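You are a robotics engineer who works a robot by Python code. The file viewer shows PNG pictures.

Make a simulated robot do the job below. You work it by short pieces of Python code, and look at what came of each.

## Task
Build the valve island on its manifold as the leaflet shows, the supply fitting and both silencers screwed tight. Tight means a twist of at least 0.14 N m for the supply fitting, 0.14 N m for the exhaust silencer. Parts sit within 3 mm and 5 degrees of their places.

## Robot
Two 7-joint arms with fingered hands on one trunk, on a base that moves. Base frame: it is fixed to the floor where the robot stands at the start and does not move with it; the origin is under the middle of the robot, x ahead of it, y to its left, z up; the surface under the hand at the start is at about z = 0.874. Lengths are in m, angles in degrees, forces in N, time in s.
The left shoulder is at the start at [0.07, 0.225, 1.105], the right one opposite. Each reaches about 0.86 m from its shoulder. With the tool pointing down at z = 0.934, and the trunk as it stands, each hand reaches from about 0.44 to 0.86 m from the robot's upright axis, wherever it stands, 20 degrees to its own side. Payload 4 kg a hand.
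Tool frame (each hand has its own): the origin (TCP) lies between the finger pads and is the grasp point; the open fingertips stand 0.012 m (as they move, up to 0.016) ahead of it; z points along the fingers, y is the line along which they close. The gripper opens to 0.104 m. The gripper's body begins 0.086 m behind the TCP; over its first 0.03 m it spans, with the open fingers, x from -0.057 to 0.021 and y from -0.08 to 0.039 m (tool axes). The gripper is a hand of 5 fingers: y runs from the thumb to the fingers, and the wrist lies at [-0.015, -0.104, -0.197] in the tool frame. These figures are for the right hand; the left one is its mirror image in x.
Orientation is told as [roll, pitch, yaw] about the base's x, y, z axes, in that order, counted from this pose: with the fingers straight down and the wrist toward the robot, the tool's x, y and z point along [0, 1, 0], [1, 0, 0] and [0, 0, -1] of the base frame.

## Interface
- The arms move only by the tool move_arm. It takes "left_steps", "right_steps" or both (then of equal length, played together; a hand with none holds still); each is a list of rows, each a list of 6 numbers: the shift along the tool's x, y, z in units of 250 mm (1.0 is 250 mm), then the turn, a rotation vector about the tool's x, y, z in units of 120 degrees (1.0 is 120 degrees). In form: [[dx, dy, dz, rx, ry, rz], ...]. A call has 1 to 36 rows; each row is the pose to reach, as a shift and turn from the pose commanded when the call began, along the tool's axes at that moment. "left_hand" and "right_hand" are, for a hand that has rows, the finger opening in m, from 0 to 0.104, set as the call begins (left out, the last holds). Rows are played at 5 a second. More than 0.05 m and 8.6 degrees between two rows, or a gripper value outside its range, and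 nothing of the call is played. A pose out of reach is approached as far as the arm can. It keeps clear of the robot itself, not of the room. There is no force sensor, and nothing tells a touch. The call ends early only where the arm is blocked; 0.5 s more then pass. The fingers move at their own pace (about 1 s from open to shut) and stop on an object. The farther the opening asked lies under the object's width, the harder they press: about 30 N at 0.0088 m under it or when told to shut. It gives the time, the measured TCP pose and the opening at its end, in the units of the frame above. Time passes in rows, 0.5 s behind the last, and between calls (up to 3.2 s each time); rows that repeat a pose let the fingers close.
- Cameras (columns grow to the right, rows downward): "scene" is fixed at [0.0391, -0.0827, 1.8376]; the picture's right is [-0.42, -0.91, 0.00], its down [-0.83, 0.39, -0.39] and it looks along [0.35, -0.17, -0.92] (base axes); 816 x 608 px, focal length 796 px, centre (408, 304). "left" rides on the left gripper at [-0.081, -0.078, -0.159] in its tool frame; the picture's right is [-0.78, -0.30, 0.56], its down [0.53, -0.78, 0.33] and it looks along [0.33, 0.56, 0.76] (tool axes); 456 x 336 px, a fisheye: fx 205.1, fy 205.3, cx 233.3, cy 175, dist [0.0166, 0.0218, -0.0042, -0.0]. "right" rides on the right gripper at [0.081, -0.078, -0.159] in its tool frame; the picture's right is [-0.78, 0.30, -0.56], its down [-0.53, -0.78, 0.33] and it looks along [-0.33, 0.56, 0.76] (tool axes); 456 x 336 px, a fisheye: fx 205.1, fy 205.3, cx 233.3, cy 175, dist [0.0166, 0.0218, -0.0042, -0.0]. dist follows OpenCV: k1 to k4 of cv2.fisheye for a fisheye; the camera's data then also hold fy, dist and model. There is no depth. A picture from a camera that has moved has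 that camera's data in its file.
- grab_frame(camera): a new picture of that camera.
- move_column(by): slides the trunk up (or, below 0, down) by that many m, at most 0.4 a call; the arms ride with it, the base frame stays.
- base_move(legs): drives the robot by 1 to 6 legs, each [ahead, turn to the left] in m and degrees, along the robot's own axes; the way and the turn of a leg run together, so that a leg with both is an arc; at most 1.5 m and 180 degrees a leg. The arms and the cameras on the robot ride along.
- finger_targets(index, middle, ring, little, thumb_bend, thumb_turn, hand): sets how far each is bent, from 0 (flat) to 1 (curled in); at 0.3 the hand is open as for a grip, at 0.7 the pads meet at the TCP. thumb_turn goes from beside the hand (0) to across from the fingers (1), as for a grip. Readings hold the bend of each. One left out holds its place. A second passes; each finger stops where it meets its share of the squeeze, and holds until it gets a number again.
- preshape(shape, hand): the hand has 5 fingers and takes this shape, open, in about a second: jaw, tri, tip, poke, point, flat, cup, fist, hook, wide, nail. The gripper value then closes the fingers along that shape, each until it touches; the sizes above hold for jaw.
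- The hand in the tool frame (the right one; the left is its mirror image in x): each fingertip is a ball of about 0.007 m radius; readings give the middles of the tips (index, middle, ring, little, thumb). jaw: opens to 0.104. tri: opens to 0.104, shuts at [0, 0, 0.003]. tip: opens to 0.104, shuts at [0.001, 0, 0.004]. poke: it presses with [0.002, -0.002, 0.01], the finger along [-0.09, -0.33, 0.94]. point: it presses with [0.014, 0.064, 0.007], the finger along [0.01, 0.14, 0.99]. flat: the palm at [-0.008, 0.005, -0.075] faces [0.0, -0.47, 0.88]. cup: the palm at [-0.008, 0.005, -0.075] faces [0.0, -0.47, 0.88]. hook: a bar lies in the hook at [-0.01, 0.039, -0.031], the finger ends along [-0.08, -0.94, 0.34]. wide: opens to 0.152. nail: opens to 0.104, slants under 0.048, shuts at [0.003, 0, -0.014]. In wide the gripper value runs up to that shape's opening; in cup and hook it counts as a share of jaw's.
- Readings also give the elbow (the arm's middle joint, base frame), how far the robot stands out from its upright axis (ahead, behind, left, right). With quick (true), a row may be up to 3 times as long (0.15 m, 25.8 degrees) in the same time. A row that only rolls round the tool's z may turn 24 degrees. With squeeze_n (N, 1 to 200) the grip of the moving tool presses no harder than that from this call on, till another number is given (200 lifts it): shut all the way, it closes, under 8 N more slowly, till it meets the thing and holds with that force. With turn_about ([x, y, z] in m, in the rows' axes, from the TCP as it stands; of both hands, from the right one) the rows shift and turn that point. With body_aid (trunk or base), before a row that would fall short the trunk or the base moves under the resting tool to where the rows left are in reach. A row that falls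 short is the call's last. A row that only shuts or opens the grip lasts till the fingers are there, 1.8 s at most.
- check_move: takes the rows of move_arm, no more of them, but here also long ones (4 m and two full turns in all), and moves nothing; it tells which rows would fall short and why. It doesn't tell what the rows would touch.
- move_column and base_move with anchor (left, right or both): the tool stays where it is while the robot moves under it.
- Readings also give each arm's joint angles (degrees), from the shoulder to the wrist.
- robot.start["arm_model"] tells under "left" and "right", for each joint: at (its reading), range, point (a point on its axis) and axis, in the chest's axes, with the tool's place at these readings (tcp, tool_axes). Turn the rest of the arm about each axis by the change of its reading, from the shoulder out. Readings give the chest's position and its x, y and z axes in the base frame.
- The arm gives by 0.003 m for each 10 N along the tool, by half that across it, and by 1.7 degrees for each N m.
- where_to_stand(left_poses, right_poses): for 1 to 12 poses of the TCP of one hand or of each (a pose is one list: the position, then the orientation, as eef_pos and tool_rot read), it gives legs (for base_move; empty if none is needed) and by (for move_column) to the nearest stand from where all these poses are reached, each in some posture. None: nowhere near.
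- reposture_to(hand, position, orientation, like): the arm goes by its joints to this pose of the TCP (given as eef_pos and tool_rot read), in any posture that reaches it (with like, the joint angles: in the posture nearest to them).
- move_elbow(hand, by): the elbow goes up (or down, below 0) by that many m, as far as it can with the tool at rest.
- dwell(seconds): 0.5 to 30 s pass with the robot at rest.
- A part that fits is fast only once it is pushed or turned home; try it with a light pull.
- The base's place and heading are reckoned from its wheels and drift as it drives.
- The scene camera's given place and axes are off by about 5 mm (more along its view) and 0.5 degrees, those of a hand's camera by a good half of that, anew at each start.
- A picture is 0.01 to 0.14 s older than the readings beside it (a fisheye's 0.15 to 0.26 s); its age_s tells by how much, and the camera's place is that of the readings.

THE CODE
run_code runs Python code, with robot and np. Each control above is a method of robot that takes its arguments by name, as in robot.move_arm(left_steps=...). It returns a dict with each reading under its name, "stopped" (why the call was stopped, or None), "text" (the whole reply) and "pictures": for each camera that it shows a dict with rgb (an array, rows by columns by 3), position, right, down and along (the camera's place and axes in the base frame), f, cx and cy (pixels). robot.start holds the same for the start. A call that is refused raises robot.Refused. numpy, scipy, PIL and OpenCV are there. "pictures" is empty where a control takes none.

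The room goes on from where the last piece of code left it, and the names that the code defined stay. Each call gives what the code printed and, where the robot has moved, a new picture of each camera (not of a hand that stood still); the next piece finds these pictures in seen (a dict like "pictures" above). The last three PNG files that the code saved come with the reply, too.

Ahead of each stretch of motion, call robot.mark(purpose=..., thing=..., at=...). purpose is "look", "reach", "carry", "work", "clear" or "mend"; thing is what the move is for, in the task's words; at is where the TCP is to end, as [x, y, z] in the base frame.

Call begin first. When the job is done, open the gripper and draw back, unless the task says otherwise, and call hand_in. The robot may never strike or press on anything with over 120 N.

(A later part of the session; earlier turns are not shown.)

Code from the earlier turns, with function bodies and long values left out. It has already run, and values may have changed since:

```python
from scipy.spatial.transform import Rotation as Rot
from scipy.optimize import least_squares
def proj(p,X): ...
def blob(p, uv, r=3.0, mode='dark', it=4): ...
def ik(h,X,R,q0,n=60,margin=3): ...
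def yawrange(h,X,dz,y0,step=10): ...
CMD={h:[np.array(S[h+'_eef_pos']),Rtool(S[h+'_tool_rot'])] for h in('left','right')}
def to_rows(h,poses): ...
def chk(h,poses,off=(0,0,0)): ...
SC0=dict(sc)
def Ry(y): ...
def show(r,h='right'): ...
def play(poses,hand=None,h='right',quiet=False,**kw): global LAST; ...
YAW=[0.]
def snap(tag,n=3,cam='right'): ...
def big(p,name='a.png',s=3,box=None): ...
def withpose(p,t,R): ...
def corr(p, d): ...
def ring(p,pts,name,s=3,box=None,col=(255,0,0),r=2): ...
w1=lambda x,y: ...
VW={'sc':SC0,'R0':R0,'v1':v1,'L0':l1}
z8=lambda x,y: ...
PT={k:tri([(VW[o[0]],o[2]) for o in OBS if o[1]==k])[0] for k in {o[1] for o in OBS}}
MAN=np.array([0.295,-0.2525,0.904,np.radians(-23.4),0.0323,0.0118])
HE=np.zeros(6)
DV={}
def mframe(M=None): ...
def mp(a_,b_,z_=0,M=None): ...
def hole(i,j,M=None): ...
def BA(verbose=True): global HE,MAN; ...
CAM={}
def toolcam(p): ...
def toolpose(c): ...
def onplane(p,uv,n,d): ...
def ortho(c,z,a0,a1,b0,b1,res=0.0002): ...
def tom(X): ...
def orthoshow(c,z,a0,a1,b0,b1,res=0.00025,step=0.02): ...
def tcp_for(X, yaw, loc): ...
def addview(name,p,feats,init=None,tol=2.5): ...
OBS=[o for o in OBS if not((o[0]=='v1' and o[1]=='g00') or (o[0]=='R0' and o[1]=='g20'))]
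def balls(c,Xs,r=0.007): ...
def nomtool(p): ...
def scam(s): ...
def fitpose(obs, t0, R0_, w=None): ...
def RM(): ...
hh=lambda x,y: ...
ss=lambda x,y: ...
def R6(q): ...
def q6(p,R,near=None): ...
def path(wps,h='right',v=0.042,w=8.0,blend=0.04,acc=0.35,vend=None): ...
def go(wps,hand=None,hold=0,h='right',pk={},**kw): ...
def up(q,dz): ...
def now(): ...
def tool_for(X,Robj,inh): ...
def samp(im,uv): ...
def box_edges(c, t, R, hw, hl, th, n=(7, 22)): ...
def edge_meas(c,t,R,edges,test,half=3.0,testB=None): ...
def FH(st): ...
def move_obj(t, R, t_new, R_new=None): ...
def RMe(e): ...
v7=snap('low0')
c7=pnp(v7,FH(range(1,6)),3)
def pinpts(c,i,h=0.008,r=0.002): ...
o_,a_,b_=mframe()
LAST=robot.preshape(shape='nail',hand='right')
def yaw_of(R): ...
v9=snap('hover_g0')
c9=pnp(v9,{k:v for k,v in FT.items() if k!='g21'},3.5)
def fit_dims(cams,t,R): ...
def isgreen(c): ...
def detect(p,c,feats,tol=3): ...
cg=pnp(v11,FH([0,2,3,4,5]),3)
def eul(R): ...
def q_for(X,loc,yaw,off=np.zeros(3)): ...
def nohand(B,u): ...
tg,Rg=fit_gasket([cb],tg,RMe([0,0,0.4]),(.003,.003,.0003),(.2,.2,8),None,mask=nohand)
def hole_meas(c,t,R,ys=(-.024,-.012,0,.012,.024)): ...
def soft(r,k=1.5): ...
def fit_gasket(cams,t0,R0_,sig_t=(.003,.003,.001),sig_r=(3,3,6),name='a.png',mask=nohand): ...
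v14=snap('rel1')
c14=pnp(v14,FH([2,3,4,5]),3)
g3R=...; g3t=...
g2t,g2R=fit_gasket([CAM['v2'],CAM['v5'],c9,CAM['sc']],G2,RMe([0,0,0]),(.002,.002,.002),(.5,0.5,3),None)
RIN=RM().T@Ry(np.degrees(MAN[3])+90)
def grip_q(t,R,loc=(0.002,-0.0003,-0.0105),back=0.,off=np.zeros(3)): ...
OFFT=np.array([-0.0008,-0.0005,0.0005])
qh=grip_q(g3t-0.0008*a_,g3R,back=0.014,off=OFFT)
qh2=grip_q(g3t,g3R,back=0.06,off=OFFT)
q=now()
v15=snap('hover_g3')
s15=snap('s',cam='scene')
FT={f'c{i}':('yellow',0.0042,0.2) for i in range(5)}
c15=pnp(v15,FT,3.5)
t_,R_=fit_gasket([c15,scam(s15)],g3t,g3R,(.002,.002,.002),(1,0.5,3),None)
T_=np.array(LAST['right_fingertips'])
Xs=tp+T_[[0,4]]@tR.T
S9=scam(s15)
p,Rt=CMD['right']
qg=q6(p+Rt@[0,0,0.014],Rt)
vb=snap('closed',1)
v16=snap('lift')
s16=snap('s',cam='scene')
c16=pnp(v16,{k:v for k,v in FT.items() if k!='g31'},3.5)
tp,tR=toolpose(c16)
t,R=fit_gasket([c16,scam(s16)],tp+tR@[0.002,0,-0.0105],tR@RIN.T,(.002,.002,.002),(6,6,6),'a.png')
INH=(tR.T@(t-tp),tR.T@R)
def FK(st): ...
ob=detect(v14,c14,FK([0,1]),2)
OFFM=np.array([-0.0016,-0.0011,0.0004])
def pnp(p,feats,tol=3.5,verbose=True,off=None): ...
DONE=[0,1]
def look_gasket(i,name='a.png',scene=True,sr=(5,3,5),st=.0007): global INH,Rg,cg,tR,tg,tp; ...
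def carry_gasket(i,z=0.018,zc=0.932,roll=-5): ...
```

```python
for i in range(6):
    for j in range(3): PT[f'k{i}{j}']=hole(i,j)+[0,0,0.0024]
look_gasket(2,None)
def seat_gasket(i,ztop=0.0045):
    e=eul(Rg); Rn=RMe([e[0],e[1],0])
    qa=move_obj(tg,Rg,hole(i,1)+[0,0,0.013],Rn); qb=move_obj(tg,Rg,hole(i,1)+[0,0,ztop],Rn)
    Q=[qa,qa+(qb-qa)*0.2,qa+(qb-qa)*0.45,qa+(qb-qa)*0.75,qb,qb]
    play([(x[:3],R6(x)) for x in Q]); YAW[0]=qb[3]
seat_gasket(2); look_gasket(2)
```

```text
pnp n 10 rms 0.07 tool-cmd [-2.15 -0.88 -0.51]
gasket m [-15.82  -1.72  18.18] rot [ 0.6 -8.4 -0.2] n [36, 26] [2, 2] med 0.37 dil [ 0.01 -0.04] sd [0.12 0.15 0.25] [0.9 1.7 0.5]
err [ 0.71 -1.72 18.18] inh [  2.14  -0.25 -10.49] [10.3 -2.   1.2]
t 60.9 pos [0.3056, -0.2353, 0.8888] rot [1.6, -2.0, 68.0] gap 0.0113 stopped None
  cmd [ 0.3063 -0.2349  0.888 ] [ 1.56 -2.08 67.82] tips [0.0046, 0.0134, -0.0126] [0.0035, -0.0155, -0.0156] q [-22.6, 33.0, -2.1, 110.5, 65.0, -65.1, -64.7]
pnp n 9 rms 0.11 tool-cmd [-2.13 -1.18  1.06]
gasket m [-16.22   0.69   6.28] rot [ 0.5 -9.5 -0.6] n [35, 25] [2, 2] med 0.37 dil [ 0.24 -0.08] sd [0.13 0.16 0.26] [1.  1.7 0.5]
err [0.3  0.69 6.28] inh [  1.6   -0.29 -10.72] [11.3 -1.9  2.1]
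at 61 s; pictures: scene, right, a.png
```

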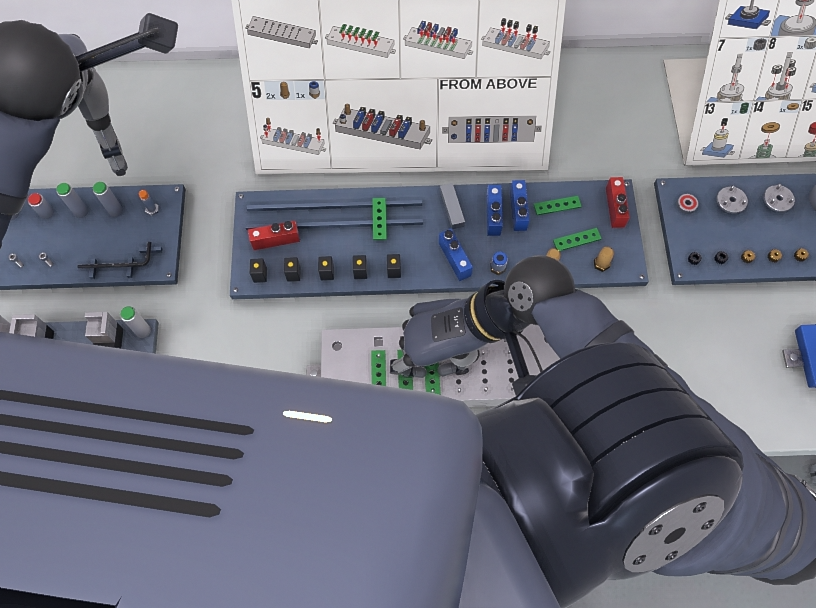

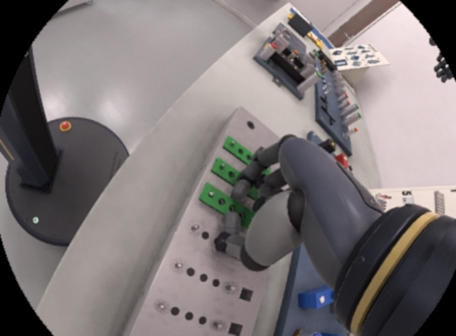

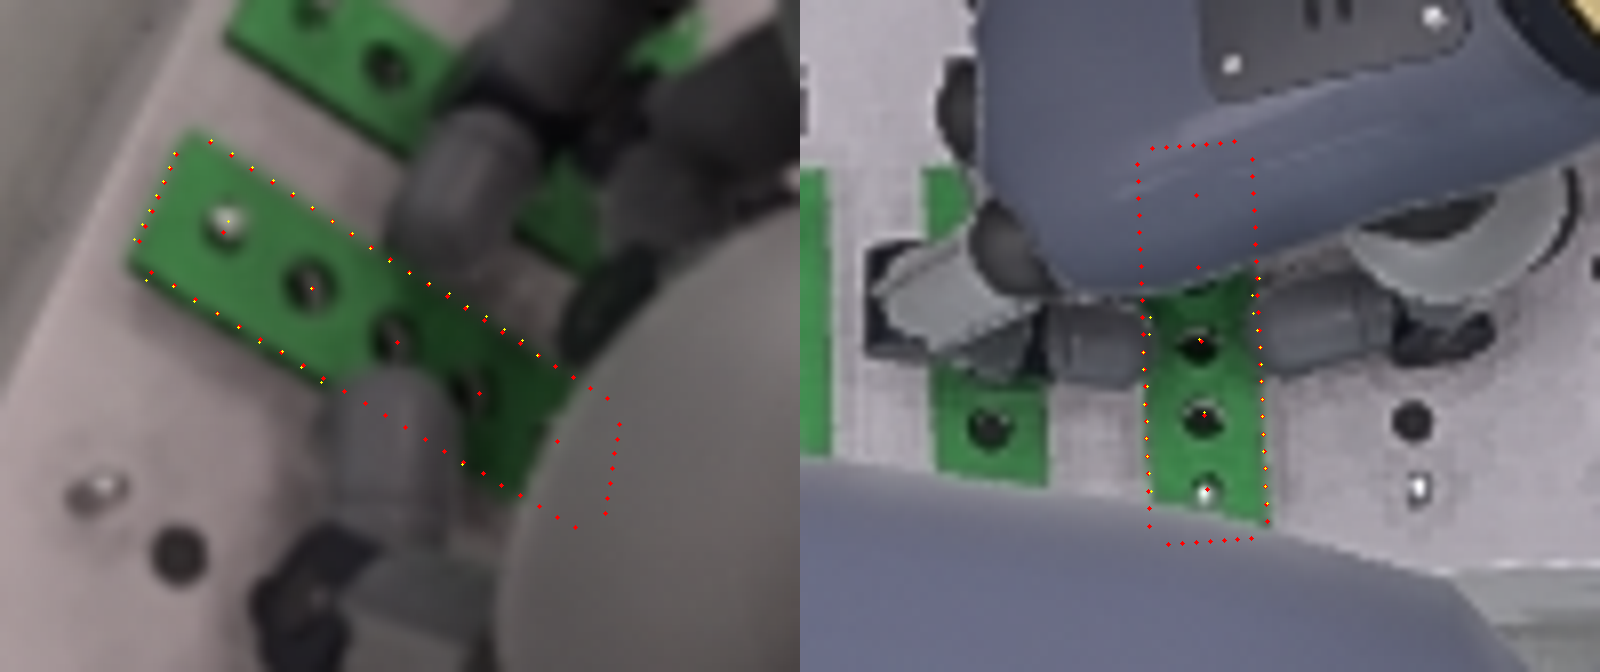

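```python
def release_gasket(i):
    q=now(); robot.mark(purpose='clear',thing='gasket',at=list(map(float,q[:3]+[0,0,0.03])))
    go([up(q,0.001)],hand=0.027,hold=0); DONE.append(i)
release_gasket(2)
g2R=RMe([0,0,-0.1]); OFFT=np.array([-0.0013,-0.0011,0.0003]); gp=g2t-0.002*b_
qg=grip_q(gp,g2R,off=OFFT); qh=up(qg,0.014)
robot.mark(purpose='reach',thing='gasket',at=list(map(float,qg[:3])))
q=now()
go([(q[0],q[1],0.932,*q[3:]),(qh[0],qh[1],0.932,qh[3]),qh],hold=1,pk=dict(blend=0.03))
v=snap('hover_g2'); s=snap('s',cam='scene')
FT={f'c{i}':('yellow',0.0042,0.2) for i in range(5)}; FT.update(FH([3,4,5])); FT.update(FK(DONE))
c=pnp(v,FT,3.5,off=OFFT); tp,tR=toolpose(c)
t_,R_=fit_gasket([c,scam(s)],g2t,g2R,(.002,.002,.002),(.5,0.5,3),'a.png')
print('gasket in tool',tR.T@(t_-tp)*1000, np.degrees(Rot.from_matrix(tR.T@R_@RIN).as_rotvec()))
big(s,'b.png',6,(310,310,580,410))
```

```text
t 62.4 pos [0.3052, -0.2352, 0.8895] rot [1.6, -2.0, 68.0] gap 0.0277 stopped None
  cmd [ 0.3063 -0.2349  0.889 ] [ 1.56 -2.08 67.82] tips [0.0017, 0.021, -0.0148] [0.0042, -0.0219, -0.0151] q [-22.6, 33.0, -2.1, 110.6, 65.1, -65.2, -64.5]
t 64.8 pos [0.5356, -0.2678, 0.8913] rot [0.2, -0.1, 66.8] gap 0.0278 stopped None
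  cmd [ 0.5365 -0.2678  0.8912] [ 0.    0.   66.54] tips [0.0017, 0.021, -0.0148] [0.0042, -0.0219, -0.0151] q [22.2, 26.7, -13.8, 67.4, 65.0, -72.2, -72.3]
pnp n 7 rms 0.14 tool-cmd [-2.19 -1.25  0.8 ]
gasket m [-78.07 227.21  -5.75] rot [ 0.2 -0.2 -0.1] n [40, 49] [1, 1] med 0.18 dil [-0.35 -0.01] sd [0.09 0.17 0.25] [0.4 0.5 0.2]
gasket in tool [-0.8859  0.2006  4.1608] [ 0.4208 -0.2602  0.538 ]
at 65 s; pictures: scene, right, a.png, b.png
```

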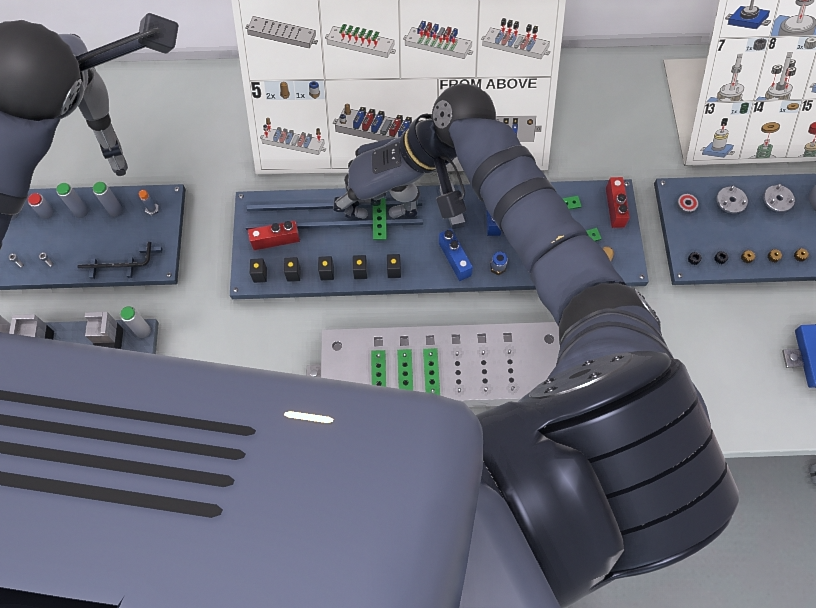

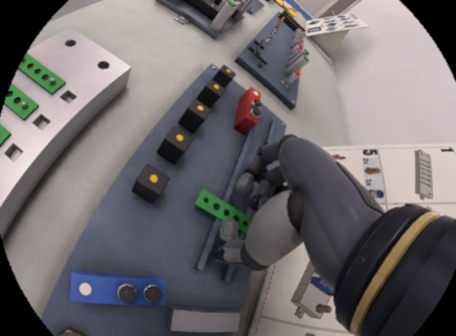

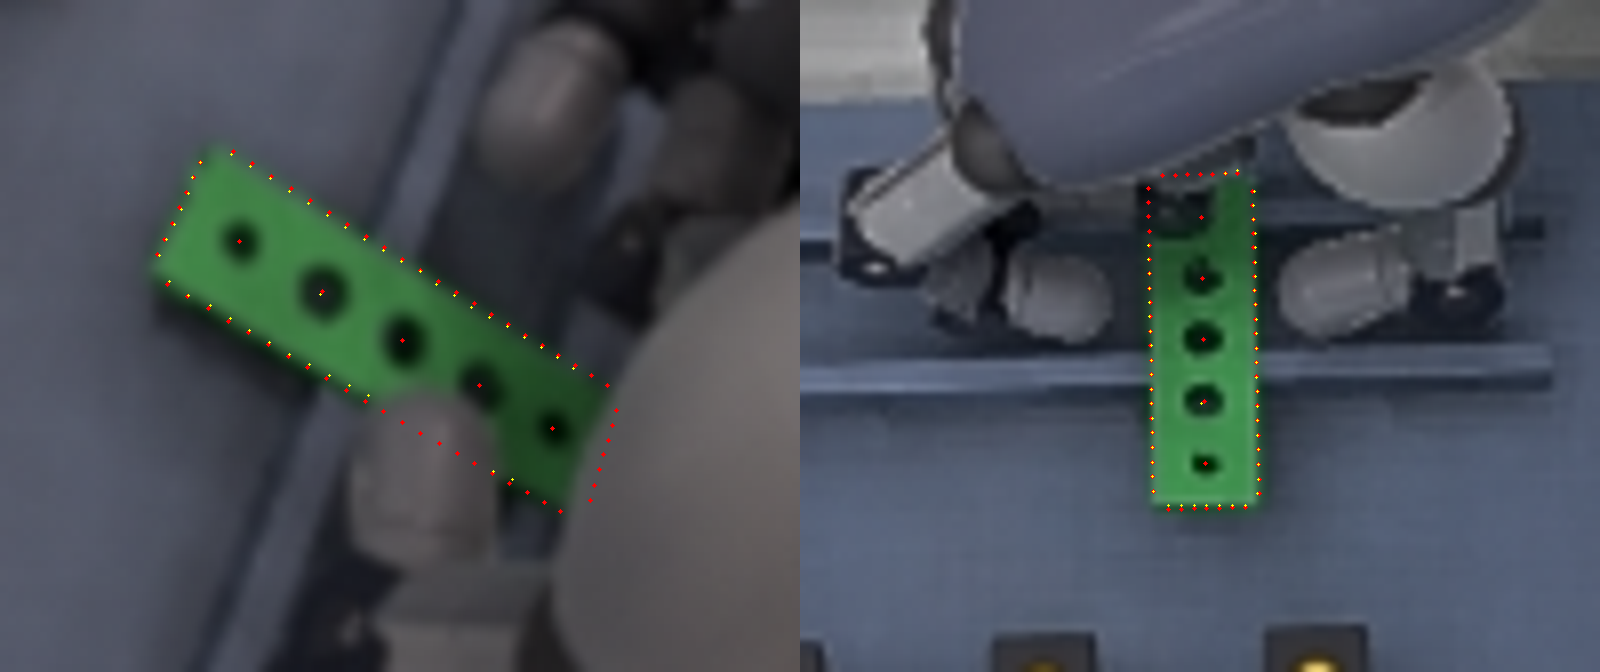

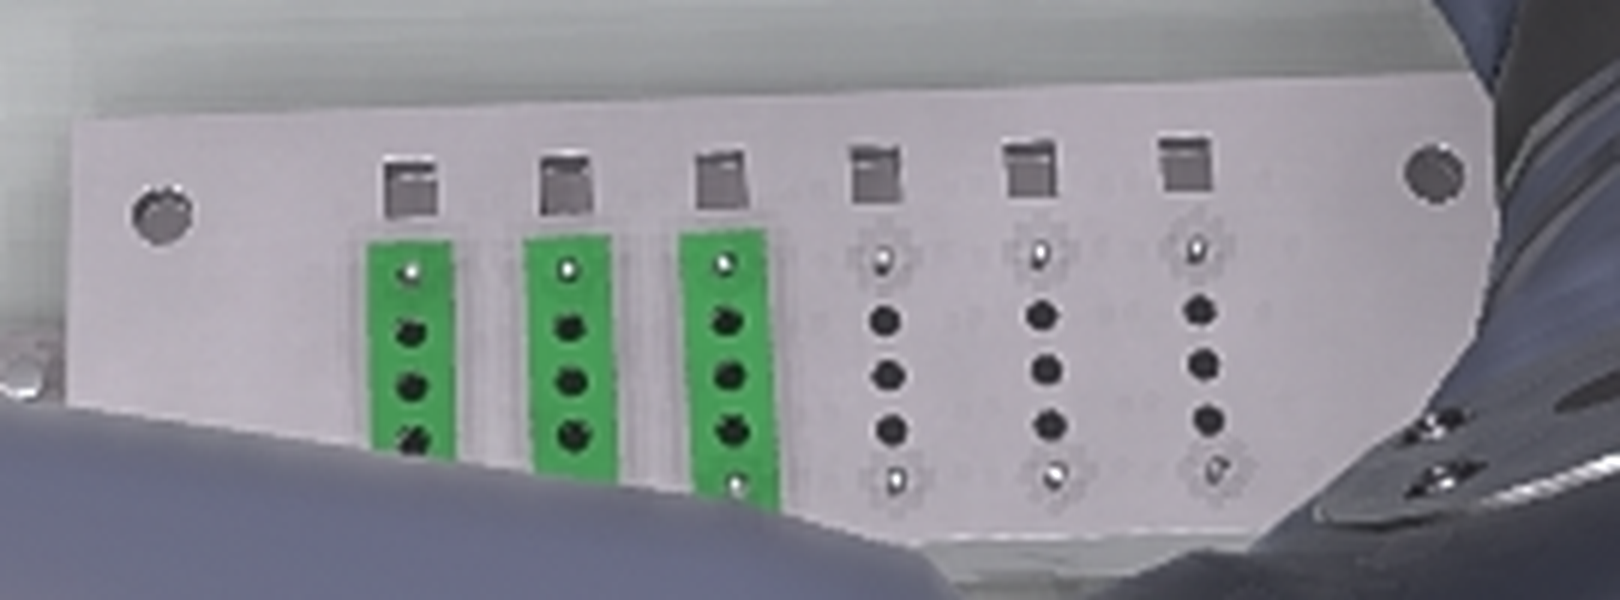

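```python
q=now(); q[:3]+=0.0012*b_-0.0003*a_; q[2]-=0.0149; q[3]-=0.4
go([q],pk=dict(v=0.007))
r=play([tuple(CMD['right'])],hand=0.0,squeeze_n=5)
assert 0.009<r['right_finger_gap']<0.014
INH=(np.array([0.0008,-0.0002,-0.0103]),Rot.from_rotvec(np.radians([7,-1,1])).as_matrix()@RIN.T)
def carry_gasket(i,z=0.018,zc=0.932,roll=-6):
    qT=tool_for(hole(i,1)+[0,0,z]-OFFM,RMe([0,roll,0]),INH)
    q=now(); q0=q.copy(); q0[2]=zc; q1=qT.copy(); q1[2]=zc; q1[:2]+=0.015*b_[:2]
    robot.mark(purpose='carry',thing='gasket',at=list(map(float,qT[:3]-[0,0,z-0.004])))
    Q=path([q0,q1,qT],v=0.036,acc=0.22,vend=0.3,blend=0.025); Q=np.vstack([Q,Q[-1]])
    play([(x[:3],R6(x)) for x in Q]); YAW[0]=qT[3]
OFFM=np.array([-0.002,-0.001,0.0002])
carry_gasket(3); look_gasket(3,sr=(8,4,5),st=0.001)
```

```text
t 66.2 pos [0.5365, -0.2679, 0.8764] rot [0.1, -0.2, 66.2] gap 0.0278 stopped None
  cmd [ 0.5377 -0.268   0.8763] [ 0.    0.   66.14] tips [0.0017, 0.021, -0.0148] [0.0042, -0.0219, -0.0151] q [22.6, 25.6, -14.0, 64.1, 64.9, -70.4, -74.3]
t 67.7 pos [0.5366, -0.2679, 0.8767] rot [0.1, -0.3, 66.2] gap 0.0124 stopped None
  cmd [ 0.5377 -0.268   0.8763] [ 0.    0.   66.14] tips [0.0028, 0.0125, -0.0126] [0.0026, -0.0158, -0.0148] q [22.6, 25.7, -14.0, 64.1, 64.9, -70.4, -74.3]
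t 70.6 pos [0.2917, -0.2653, 0.9005] rot [1.2, -0.9, 67.6] gap 0.0121 stopped None
  cmd [ 0.2918 -0.2648  0.9011] [ 1.04 -1.01 67.58] tips [0.0028, 0.0125, -0.0126] [0.0035, -0.0143, -0.015] q [-27.3, 35.8, 3.1, 113.0, 68.1, -65.7, -65.9]
pnp n 10 rms 0.12 tool-cmd [-0.72 -1.14  0.64]
gasket m [16.25  0.74 18.84] rot [ 2.4 -6.1 -0.9] n [34, 34] [2, 3] med 0.35 dil [-0.22  0.  ] sd [0.13 0.12 0.27] [0.9 1.9 0.4]
err [-0.27  0.74 18.84] inh [  1.31  -0.34 -10.69] [ 6.9 -3.4  1.8]
at 71 s; pictures: scene, right, a.png
```

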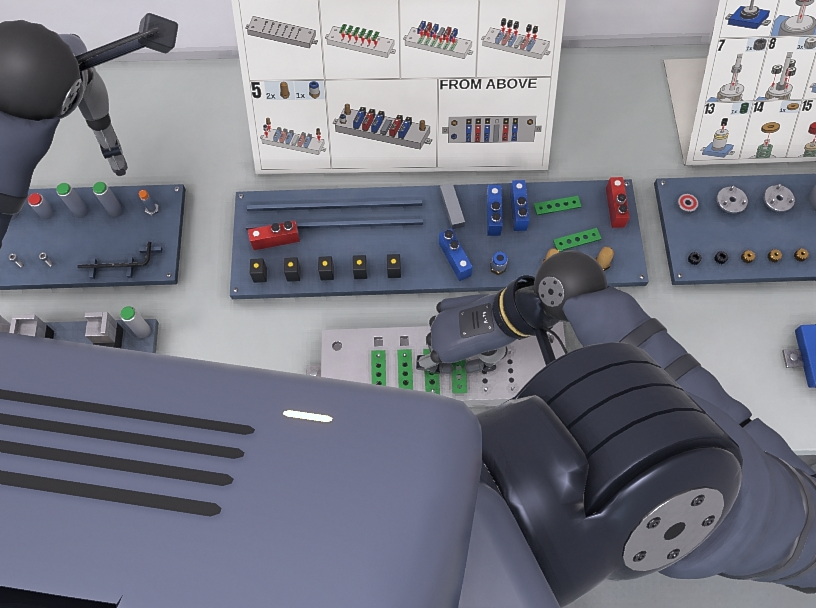

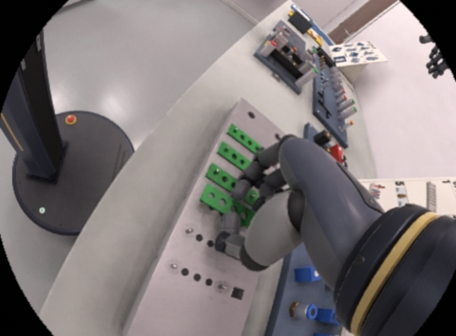

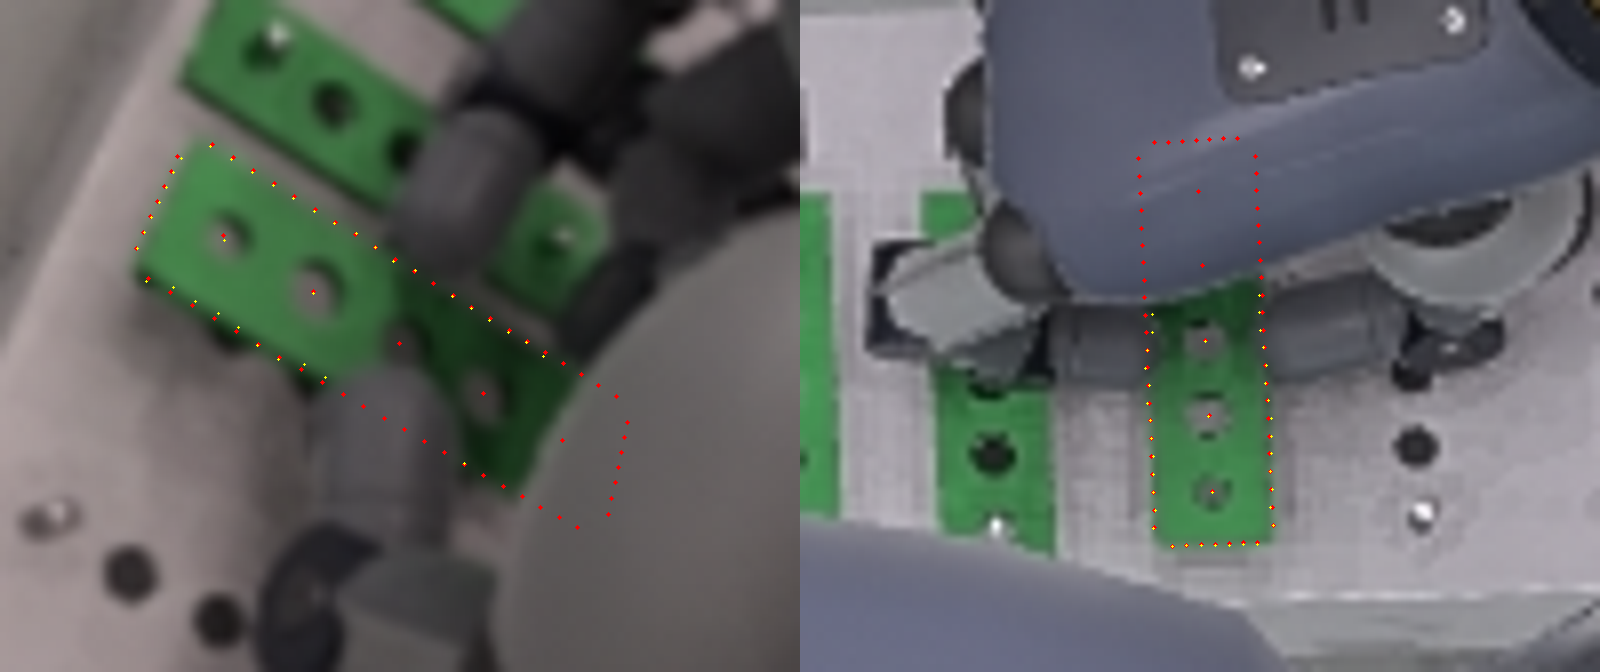

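```python
tg=tg-0.0004*b_
seat_gasket(3,0.005); look_gasket(3)
g4t,g4R=fit_gasket([CAM['sc'],CAM['v1'],CAM['R0']],mp(0.169,0.243,0.8797-MAN[2]),RMe([0,0,-80.5]),(.002,.002,.001),(.2,.2,3),None,mask=None)
g5t,g5R=fit_gasket([CAM['sc'],CAM['v1'],CAM['R0']],mp(0.1905,0.189,0.8797-MAN[2]),RMe([0,0,-75.5]),(.002,.002,.001),(.2,.2,3),None,mask=None)
print(g4t,g5t)
```

```text
t 71.9 pos [0.2907, -0.2659, 0.887] rot [1.3, -0.9, 68.3] gap 0.0121 stopped None
  cmd [ 0.2914 -0.2649  0.8872] [ 1.04 -1.01 68.46] tips [0.0028, 0.0125, -0.0126] [0.0035, -0.0143, -0.015] q [-26.4, 35.3, 1.7, 110.4, 68.2, -64.9, -68.2]
pnp n 7 rms 0.08 tool-cmd [-1.54 -0.84  0.91]
gasket m [16.92  0.16  6.5 ] rot [-1.4 -9.1 -0.7] n [33, 34] [2, 3] med 0.45 dil [-0.06 -0.01] sd [0.13 0.13 0.26] [0.8 1.6 0.4]
err [0.4  0.16 6.5 ] inh [  0.72  -0.71 -11.93] [9.8 0.4 2.9]
gasket m [169.83 243.45 -13.22] rot [ -0.1   0.  -80.7] n [58, 58, 58] [2, 0, 0] med 0.22 dil [-0.25  0.02  0.19] sd [0.19 0.4  0.65] [0.2 0.2 0.2]
gasket m [190.83 189.31 -13.22] rot [  0.   -0.  -75.4] n [58, 48, 58] [3, 0, 0] med 0.21 dil [-0.25 -0.05  0.11] sd [0.23 0.4  0.8 ] [0.2 0.2 0.2]
[ 0.4518 -0.5032  0.8803] [ 0.3938 -0.501   0.8803]
at 72 s; pictures: scene, right, a.png
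```

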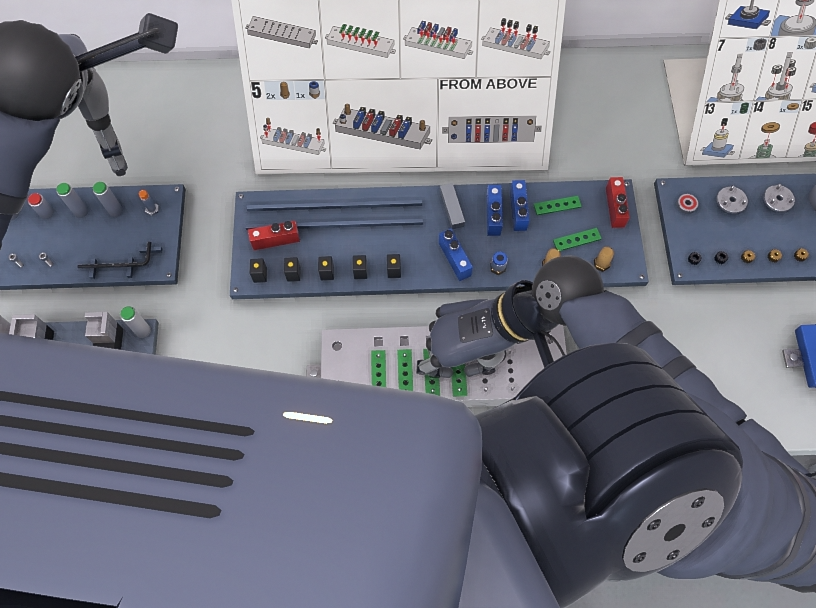

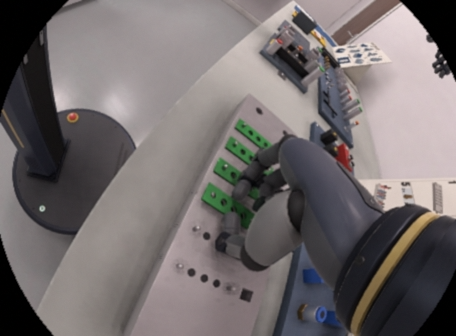

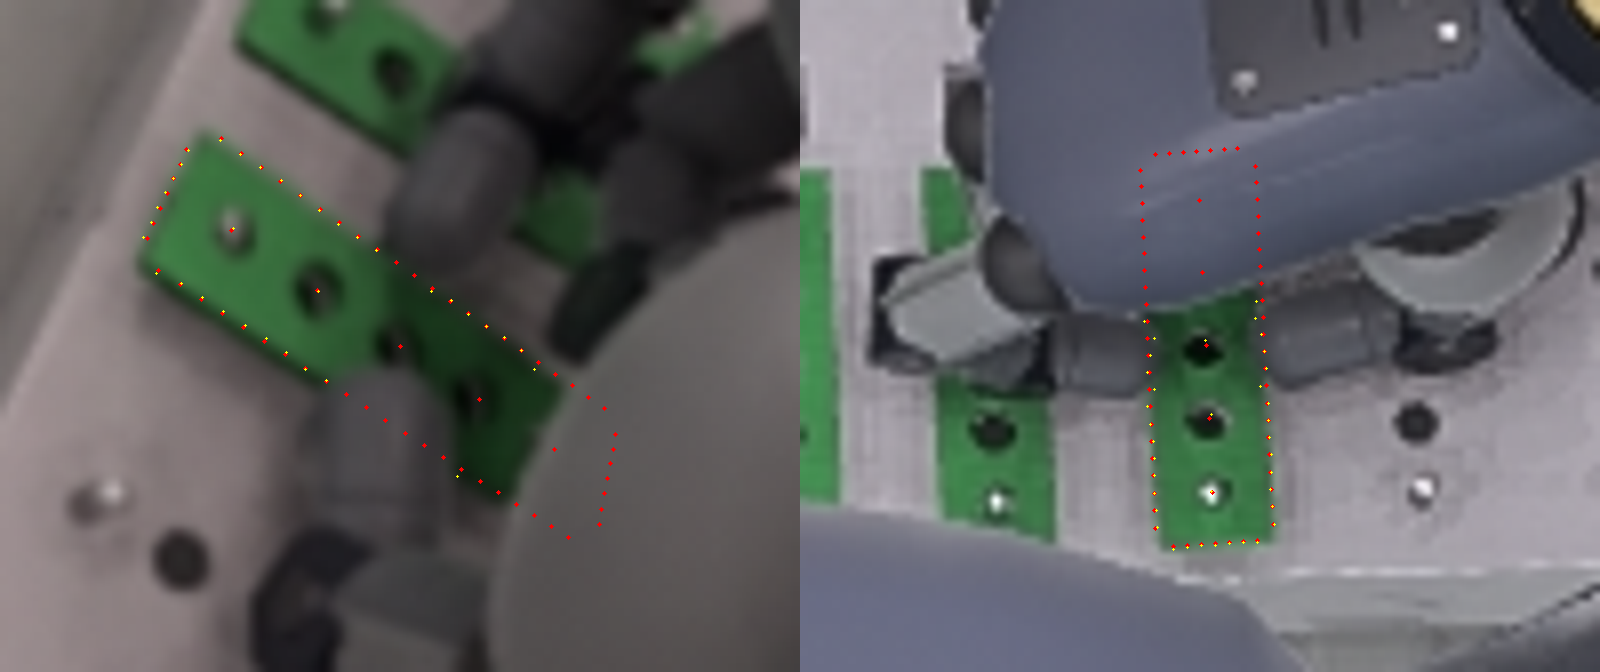

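```python
release_gasket(3)
Rgr=Rot.from_rotvec([0,0,np.radians(-4)]).as_matrix()@g5R
gp=g5t-0.0065*g5R[:,1]; qg=grip_q(gp,Rgr,off=np.array([-0.0005,-0.0012,0.0003])); qh=up(qg,0.04); print(qg)
robot.mark(purpose='reach',thing='gasket',at=list(map(float,qg[:3])))
q=now()
go([(q[0],q[1],0.94,*q[3:]),(qh[0],qh[1],0.94,qh[3]),qh],hold=2,pk=dict(blend=0.03))
v=snap('hover_g5'); s=snap('s',cam='scene')
big(v,'a.png',3); big(s,'b.png',7,(480,160,680,310))
```

```text
t 72.6 pos [0.292, -0.2656, 0.8881] rot [1.2, -0.8, 68.4] gap 0.0164 stopped None
  cmd [ 0.2914 -0.2649  0.8882] [ 1.04 -1.01 68.46] tips [0.0023, 0.0142, -0.0126] [0.0033, -0.0183, -0.0153] q [-26.4, 35.4, 1.7, 110.6, 68.2, -64.9, -68.2]
[  0.3952  -0.4954   0.8695 -12.7849  -0.0104   0.0061]
t 76.0 pos [0.3955, -0.4945, 0.9109] rot [0.1, 0.0, -12.6] gap 0.0271 stopped None
  cmd [ 0.3952 -0.4954  0.9095] [ -0.01   0.   -12.78] tips [0.002, 0.02, -0.0127] [0.0037, -0.0222, -0.0153] q [-16.1, 23.7, 27.8, 98.6, 34.5, -57.3, -10.3]
at 76 s; pictures: scene, right, a.png, b.png
```

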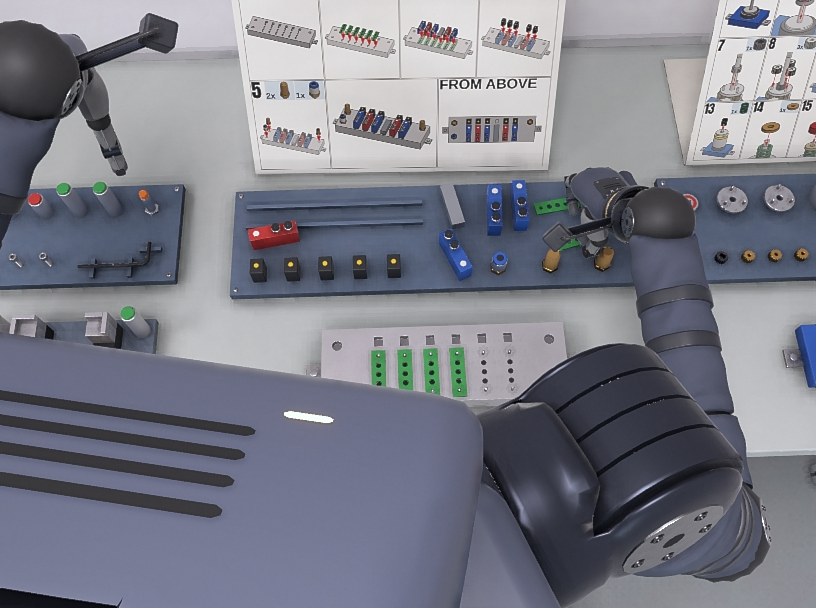

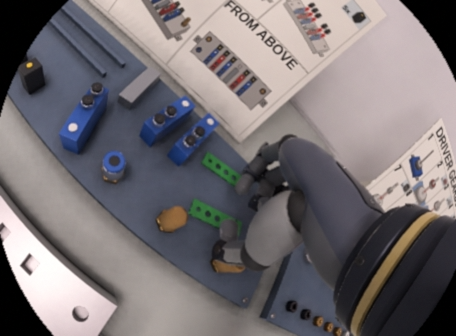

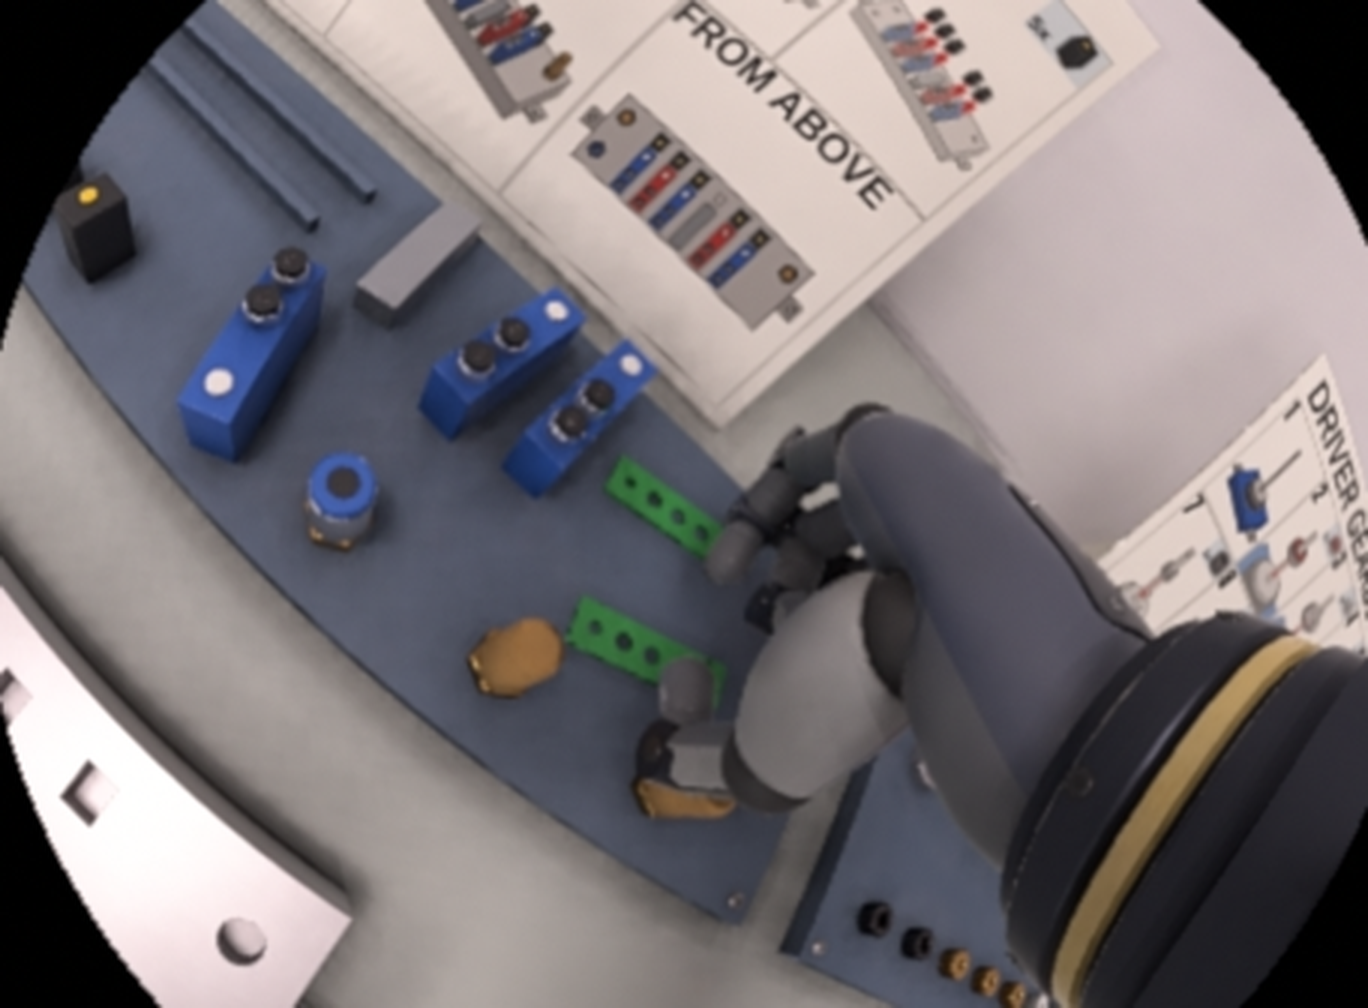

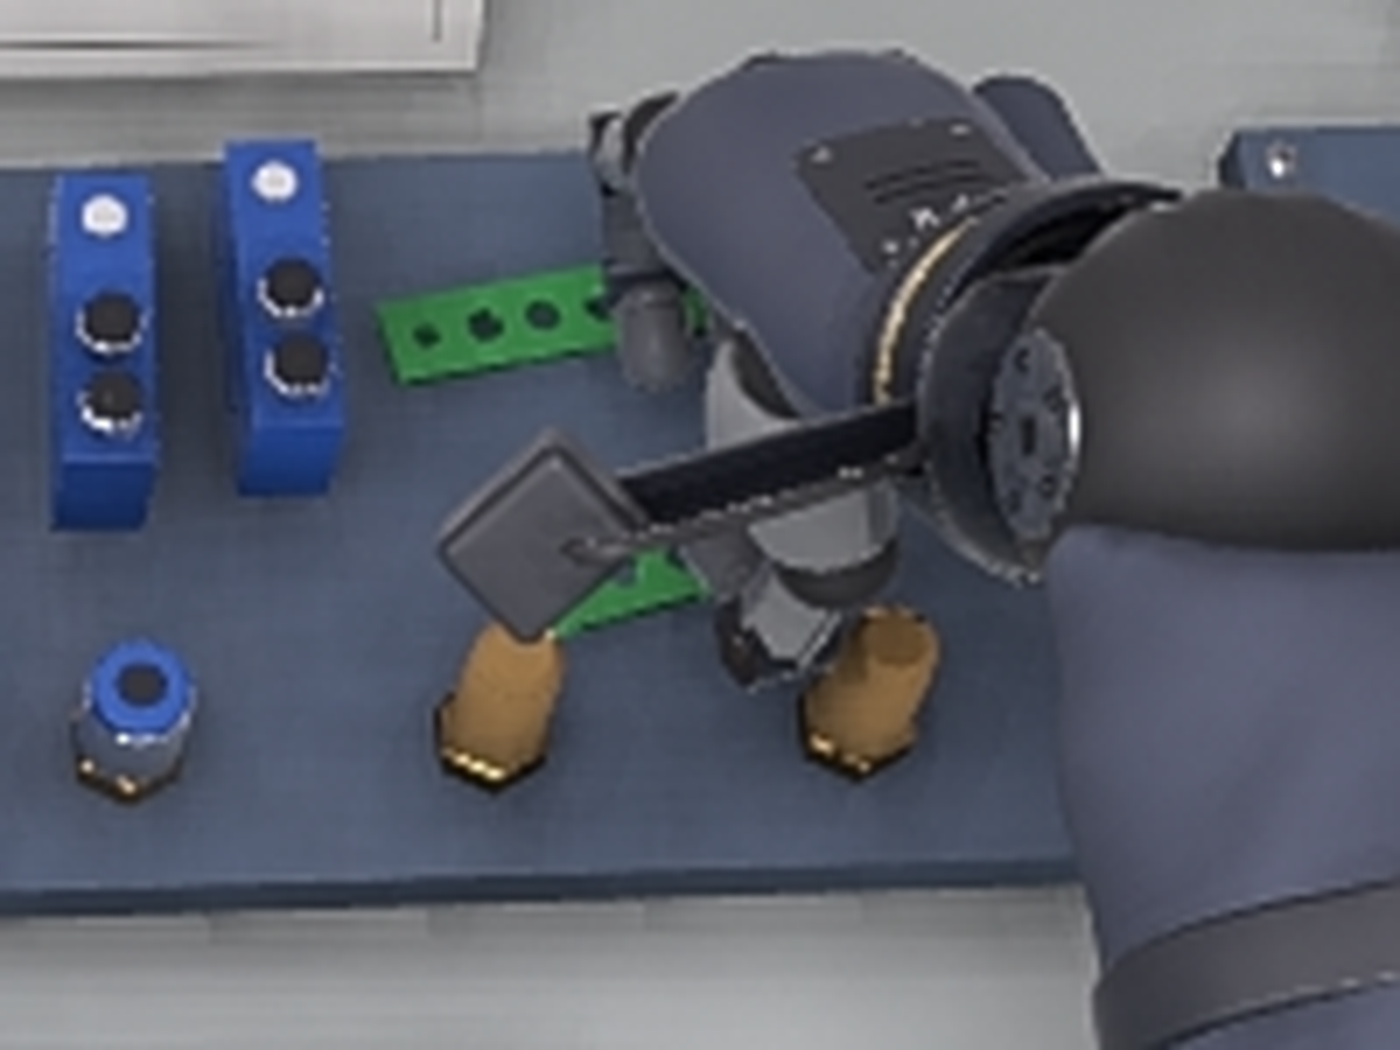

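```python
FT2={'c4':('yellow',0.0042,0.25),'blueA':('white',0.0045,0.2),'blueB':('white',0.0045,0.2),'blueC':('white',0.0045,0.2)}
v17=v; s17=s
for nm,tt,RR in(('g4',g4t,g4R),('g5',g5t,g5R)):
    for j,y in enumerate((-.024,-.012,0)):
        k=f'{nm}_{j}'; PT[k]=tt+RR@[0,y,-0.0005]; FT2[k]=('ngreen',0.003 if j else 0.0025,0.25)
        OBS.append(('sc',k,blob(SC0,proj(CAM['sc'],PT[k]),3.6 if j else 3,'ngreen'),0.25))
VW['v17']=v17
for k,uv,sg in detect(v17,corr(v17,HE),FT2,3.5): OBS.append(('v17',k,uv,sg))
print([o[1] for o in OBS if o[0]=='v17'])
for nm,vv,cc in(('v9',v9,c9),('v15',v15,c15),('v14',v14,c14),('v7',v7,c7)):
    VW[nm]=vv
    for k,uv,sg in cc['ob']: OBS.append((nm,k,uv,sg))
BA(); o_,a_,b_=mframe()
for i in range(6):
    for j in range(3): PT[f'k{i}{j}']=hole(i,j)+[0,0,0.0024]
for n in VW:
    if 'cmd' in VW[n]:
        t_,R_=toolpose(CAM[n]); pc,Rc_=VW[n]['cmd']; print(n,round(q6(pc,Rc_,0)[3]),'base',((t_-pc)*1000).round(1),'tool',(Rc_.T@(t_-pc)*1000).round(1),np.degrees(Rot.from_matrix(Rc_.T@R_).as_rotvec()).round(2))
c17=CAM['v17']; tp,tR=toolpose(c17)
g5t,g5R=fit_gasket([c17,CAM['sc']],g5t,g5R,(.002,.002,.002),(.2,.2,3),'a.png'); g4t,g4R=fit_gasket([c17,CAM['sc']],g4t,g4R,(.002,.002,.002),(.2,.2,3),None)
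print(g5t,g4t,'in tool',tR.T@(g5t-tp)*1000)
```

```text
['blueA', 'blueB', 'blueC', 'g4_0', 'g4_1', 'g4_2', 'g5_0', 'g5_1', 'g5_2']
MAN [ 0.2959 -0.2514  0.8914] -23.349543130504344 [33.0404 12.0179] sd [0.5762 0.5904 1.7706]
HE [0.8411 3.0947 1.5431] [ 0.1139  0.0703 -0.0299] sd [1.0355 0.7975 1.4056] [0.1048 0.1174 0.1212]
sc [ 2.8337  1.3193 -7.4706] [-0.1145 -0.2853  0.2453] rms 0.06 []
R0 [-0.1462 -0.4641  0.4785] [-0.0085 -0.121  -0.0896] rms 0.13 [('redA', array([0.1, 0.7]))]
v1 [ 0.2512  0.4837 -1.124 ] [-0.0284  0.054  -0.0159] rms 0.08 []
L0 [2.1249 0.9258 3.0601] [ 0.0818 -0.029   0.0357] rms 0.07 []
v2 [ 0.343  -0.6027 -0.211 ] [0.0461 0.0444 0.0145] rms 0.17 [('redA', array([ 0.1, -0.6]))]
v6 [ 0.4706 -0.0469  0.3982] [0.014  0.0504 0.0616] rms 0.04 []
v5 [-0.5192  0.3403  0.0173] [-0.0387  0.0022  0.0338] rms 0.07 []
v17 [-0.1174  0.003  -0.3597] [ 0.0241 -0.0111 -0.0161] rms 0.04 []
v9 [ 0.4564 -0.1097  0.426 ] [-0.0149  0.0323  0.0081] rms 0.04 []
v15 [ 0.4163  0.5754 -0.3097] [-0.0035  0.0314  0.0132] rms 0.05 []
v14 [-0.3865 -0.6517  0.6202] [ 0.0613 -0.0238  0.024 ] rms 0.04 []
v7 [-0.7967  0.6212 -0.0104] [-0.04   -0.0695 -0.0414] rms 0.05 []
v1 35 base [-2.1 -0.8  0.1] tool [ 0.6 -2.2 -0.1] [ 0.31 -0.14 -0.12]
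L0 35 base [194.8 329.  154.4] tool [ 157.7  348.3 -154.4] [-21.83  69.16  66.97]
v2 67 base [-2.1 -0.7  1. ] tool [ 1.6 -1.5 -1. ] [-0.15 -0.1  -0.18]
v6 58 base [-1.6 -0.7  0.8] tool [ 1.  -1.6 -0.2] [-0.06 -0.07 -0.14]
v5 67 base [-1.9 -0.2 -1.1] tool [ 1.7 -0.9  1.1] [ 0.04 -0.11 -0.11]
v17 -13 base [-0.3 -0.1  1.2] tool [-0.1 -0.2 -1.2] [ 0.01  0.05 -0.33]
v9 74 base [-0.5  0.2  0.5] tool [ 0.6  0.1 -0.5] [-0.02 -0.04 -0.08]
v15 64 base [-1.9 -1.4  0.2] tool [ 1.  -2.1 -0.4] [ 0.11  0.19 -0.22]
v14 67 base [-1.6 -1.2 -0.1] tool [ 1.  -1.7  0.1] [ 0.22  0.03 -0.03]
v7 59 base [-1.4 -0.4  0.7] tool [ 1.  -1.2 -0.3] [-0.19 -0.12 -0.  ]
gasket m [190.61 189.2  -13.04] rot [  0.1  -0.  -75.5] n [38, 58] [3, 3] med 0.2 dil [-0.22 -0.25] sd [0.31 0.57 1.15] [0.2 0.2 0.2]
gasket m [169.47 243.09 -12.67] rot [ -0.1   0.  -80.9] n [42, 58] [3, 2] med 0.18 dil [-0.22 -0.25] sd [0.15 0.4  0.6 ] [0.2 0.2 0.3]
[ 0.3941 -0.5014  0.8784] [ 0.4519 -0.5034  0.8788] in tool [-6.0256  0.47   32.3584]
at 76 s; pictures: a.png
```

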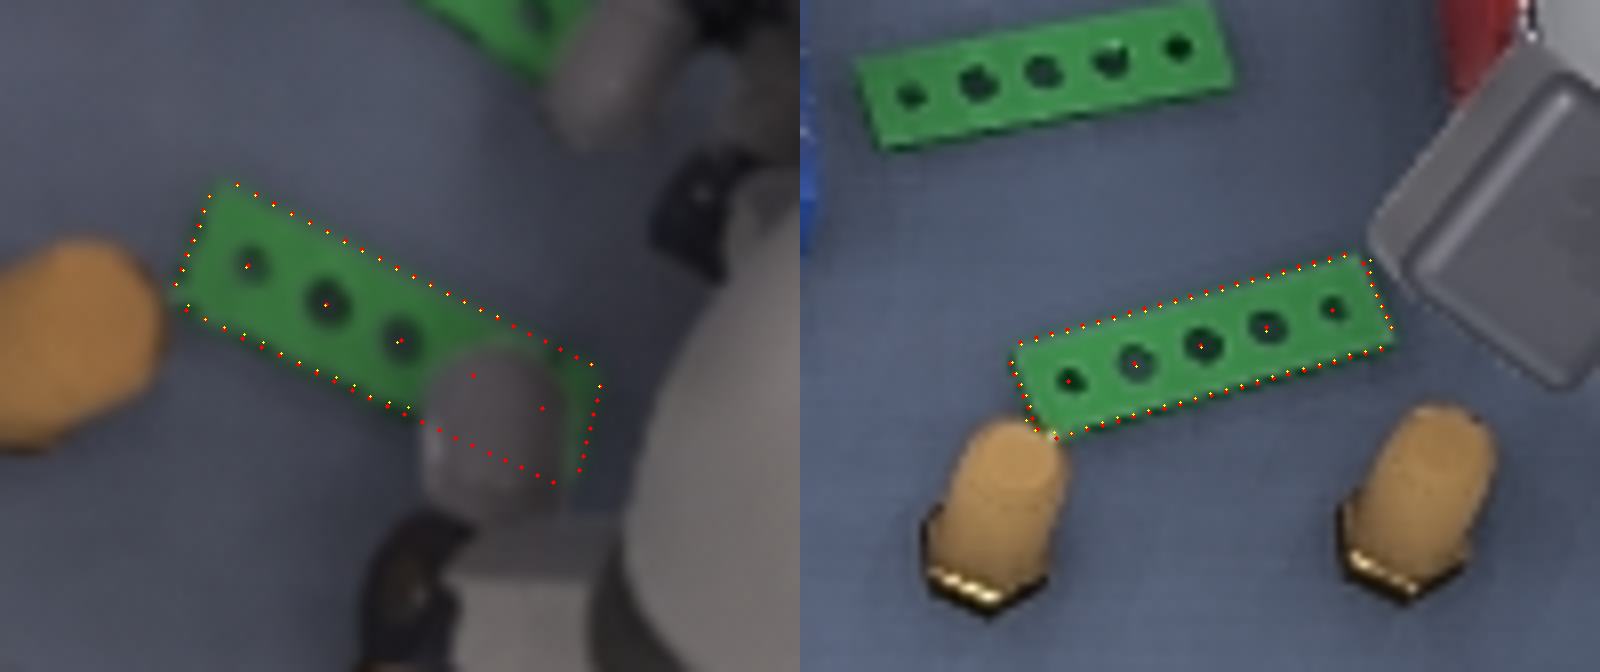

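```python
def BA(verbose=True):
    global MAN,HE,o_,a_,b_
    names=sorted({o[1] for o in OBS if o[1][0] not in 'hk'}); vs=list(VW)
    x0=np.r_[MAN,HE,np.concatenate([DV.get(v,np.zeros(6)) for v in vs]),np.concatenate([PT[k] for k in names])]
    by={v:[o for o in OBS if o[0]==v and o[1][0]!='k'] for v in vs}
    def cam(x,i):
        v=vs[i]; d=x[12+6*i:18+6*i]
        return corr(VW[v],d) if v in('sc','L0') else corr(VW[v],d+x[6:12])
    def f(x,split=False):
        P={k:x[12+6*len(vs)+3*i:15+6*len(vs)+3*i] for i,k in enumerate(names)}
        for i in range(6):
            for j in range(3): P[f'h{i}{j}']=hole(i,j,x[:6])
        res=[x[6:9]/0.003,x[9:12]/np.radians(0.35),[(x[2]-0.8936)/0.0002,(x[4]-0.033)/2e-5,(x[5]-0.012)/2e-5]]; out={}
        for i,v in enumerate(vs):
            d=x[12+6*i:18+6*i]; st,sr=(0.006,0.5) if v=='sc' else (0.003,0.35) if v=='L0' else (0.0007,0.1)
            res+=[d[:3]/st,d[3:]/np.radians(sr)]
            e=proj(cam(x,i),np.array([P[o[1]] for o in by[v]]))-np.array([o[2] for o in by[v]]); out[v]=e
            res.append(soft((e/np.array([o[3] for o in by[v]])[:,None]).ravel(),2))
        return (P,out) if split else np.concatenate(res)
    r=least_squares(f,x0,x_scale=1e-3)
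    x=r.x; MAN=x[:6].copy(); HE=x[6:12].copy(); P,out=f(x,True); PT.update(P)
    for i,v in enumerate(vs): DV[v]=x[12+6*i:18+6*i].copy(); CAM[v]=cam(x,i)
    for i in range(6):
        for j in range(3): PT[f'k{i}{j}']=hole(i,j)+[0,0,0.0024]
    o_,a_,b_=mframe()
    print('MAN',MAN[:3],np.degrees(MAN[3]),MAN[4:]*1000,'HE',HE[:3]*1000,np.degrees(HE[3:]),{v:np.sqrt((out[v]**2).mean()).round(2) for v in vs})
BA()
c17=CAM['v17']; tp,tR=toolpose(c17); off=tp-CMD['right'][0]; print(off*1000)
g5t,g5R=fit_gasket([c17,CAM['sc']],g5t+[0,0,0.002],g5R,(.002,.002,.002),(.2,.2,3),None); g4t,g4R=fit_gasket([c17,CAM['sc']],g4t+[0,0,0.002],g4R,(.002,.002,.002),(.2,.2,3),None)
print(g5t,g4t,'in tool',tR.T@(g5t-tp)*1000)
```

```text
MAN [ 0.2958 -0.2514  0.8936] -23.424364277750833 [32.9998 12.0009] HE [1.7679 2.6613 0.0638] [0.0713 0.0655 0.039 ] {'sc': np.float64(0.06), 'R0': np.float64(0.14), 'v1': np.float64(0.08), 'L0': np.float64(0.07), 'v2': np.float64(0.14), 'v6': np.float64(0.04), 'v5': np.float64(0.07), 'v17': np.float64(0.04), 'v9': np.float64(0.04), 'v15': np.float64(0.05), 'v14': np.float64(0.04), 'v7': np.float64(0.05)}
[-0.3022 -0.0791  1.1767]
gasket m [190.67 189.57 -14.32] rot [  0.1  -0.  -75.4] n [38, 58] [3, 3] med 0.18 dil [-0.21 -0.25] sd [0.31 0.57 1.16] [0.2 0.2 0.2]
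gasket m [169.35 243.09 -13.27] rot [ -0.1   0.  -80.9] n [42, 58] [3, 2] med 0.18 dil [-0.21 -0.26] sd [0.15 0.4  0.6 ] [0.2 0.2 0.3]
[ 0.394  -0.5017  0.8793] [ 0.4516 -0.5035  0.8803] in tool [-6.3116  0.4892 31.4654]
at 76 s; pictures: none, as the robot has not moved
```

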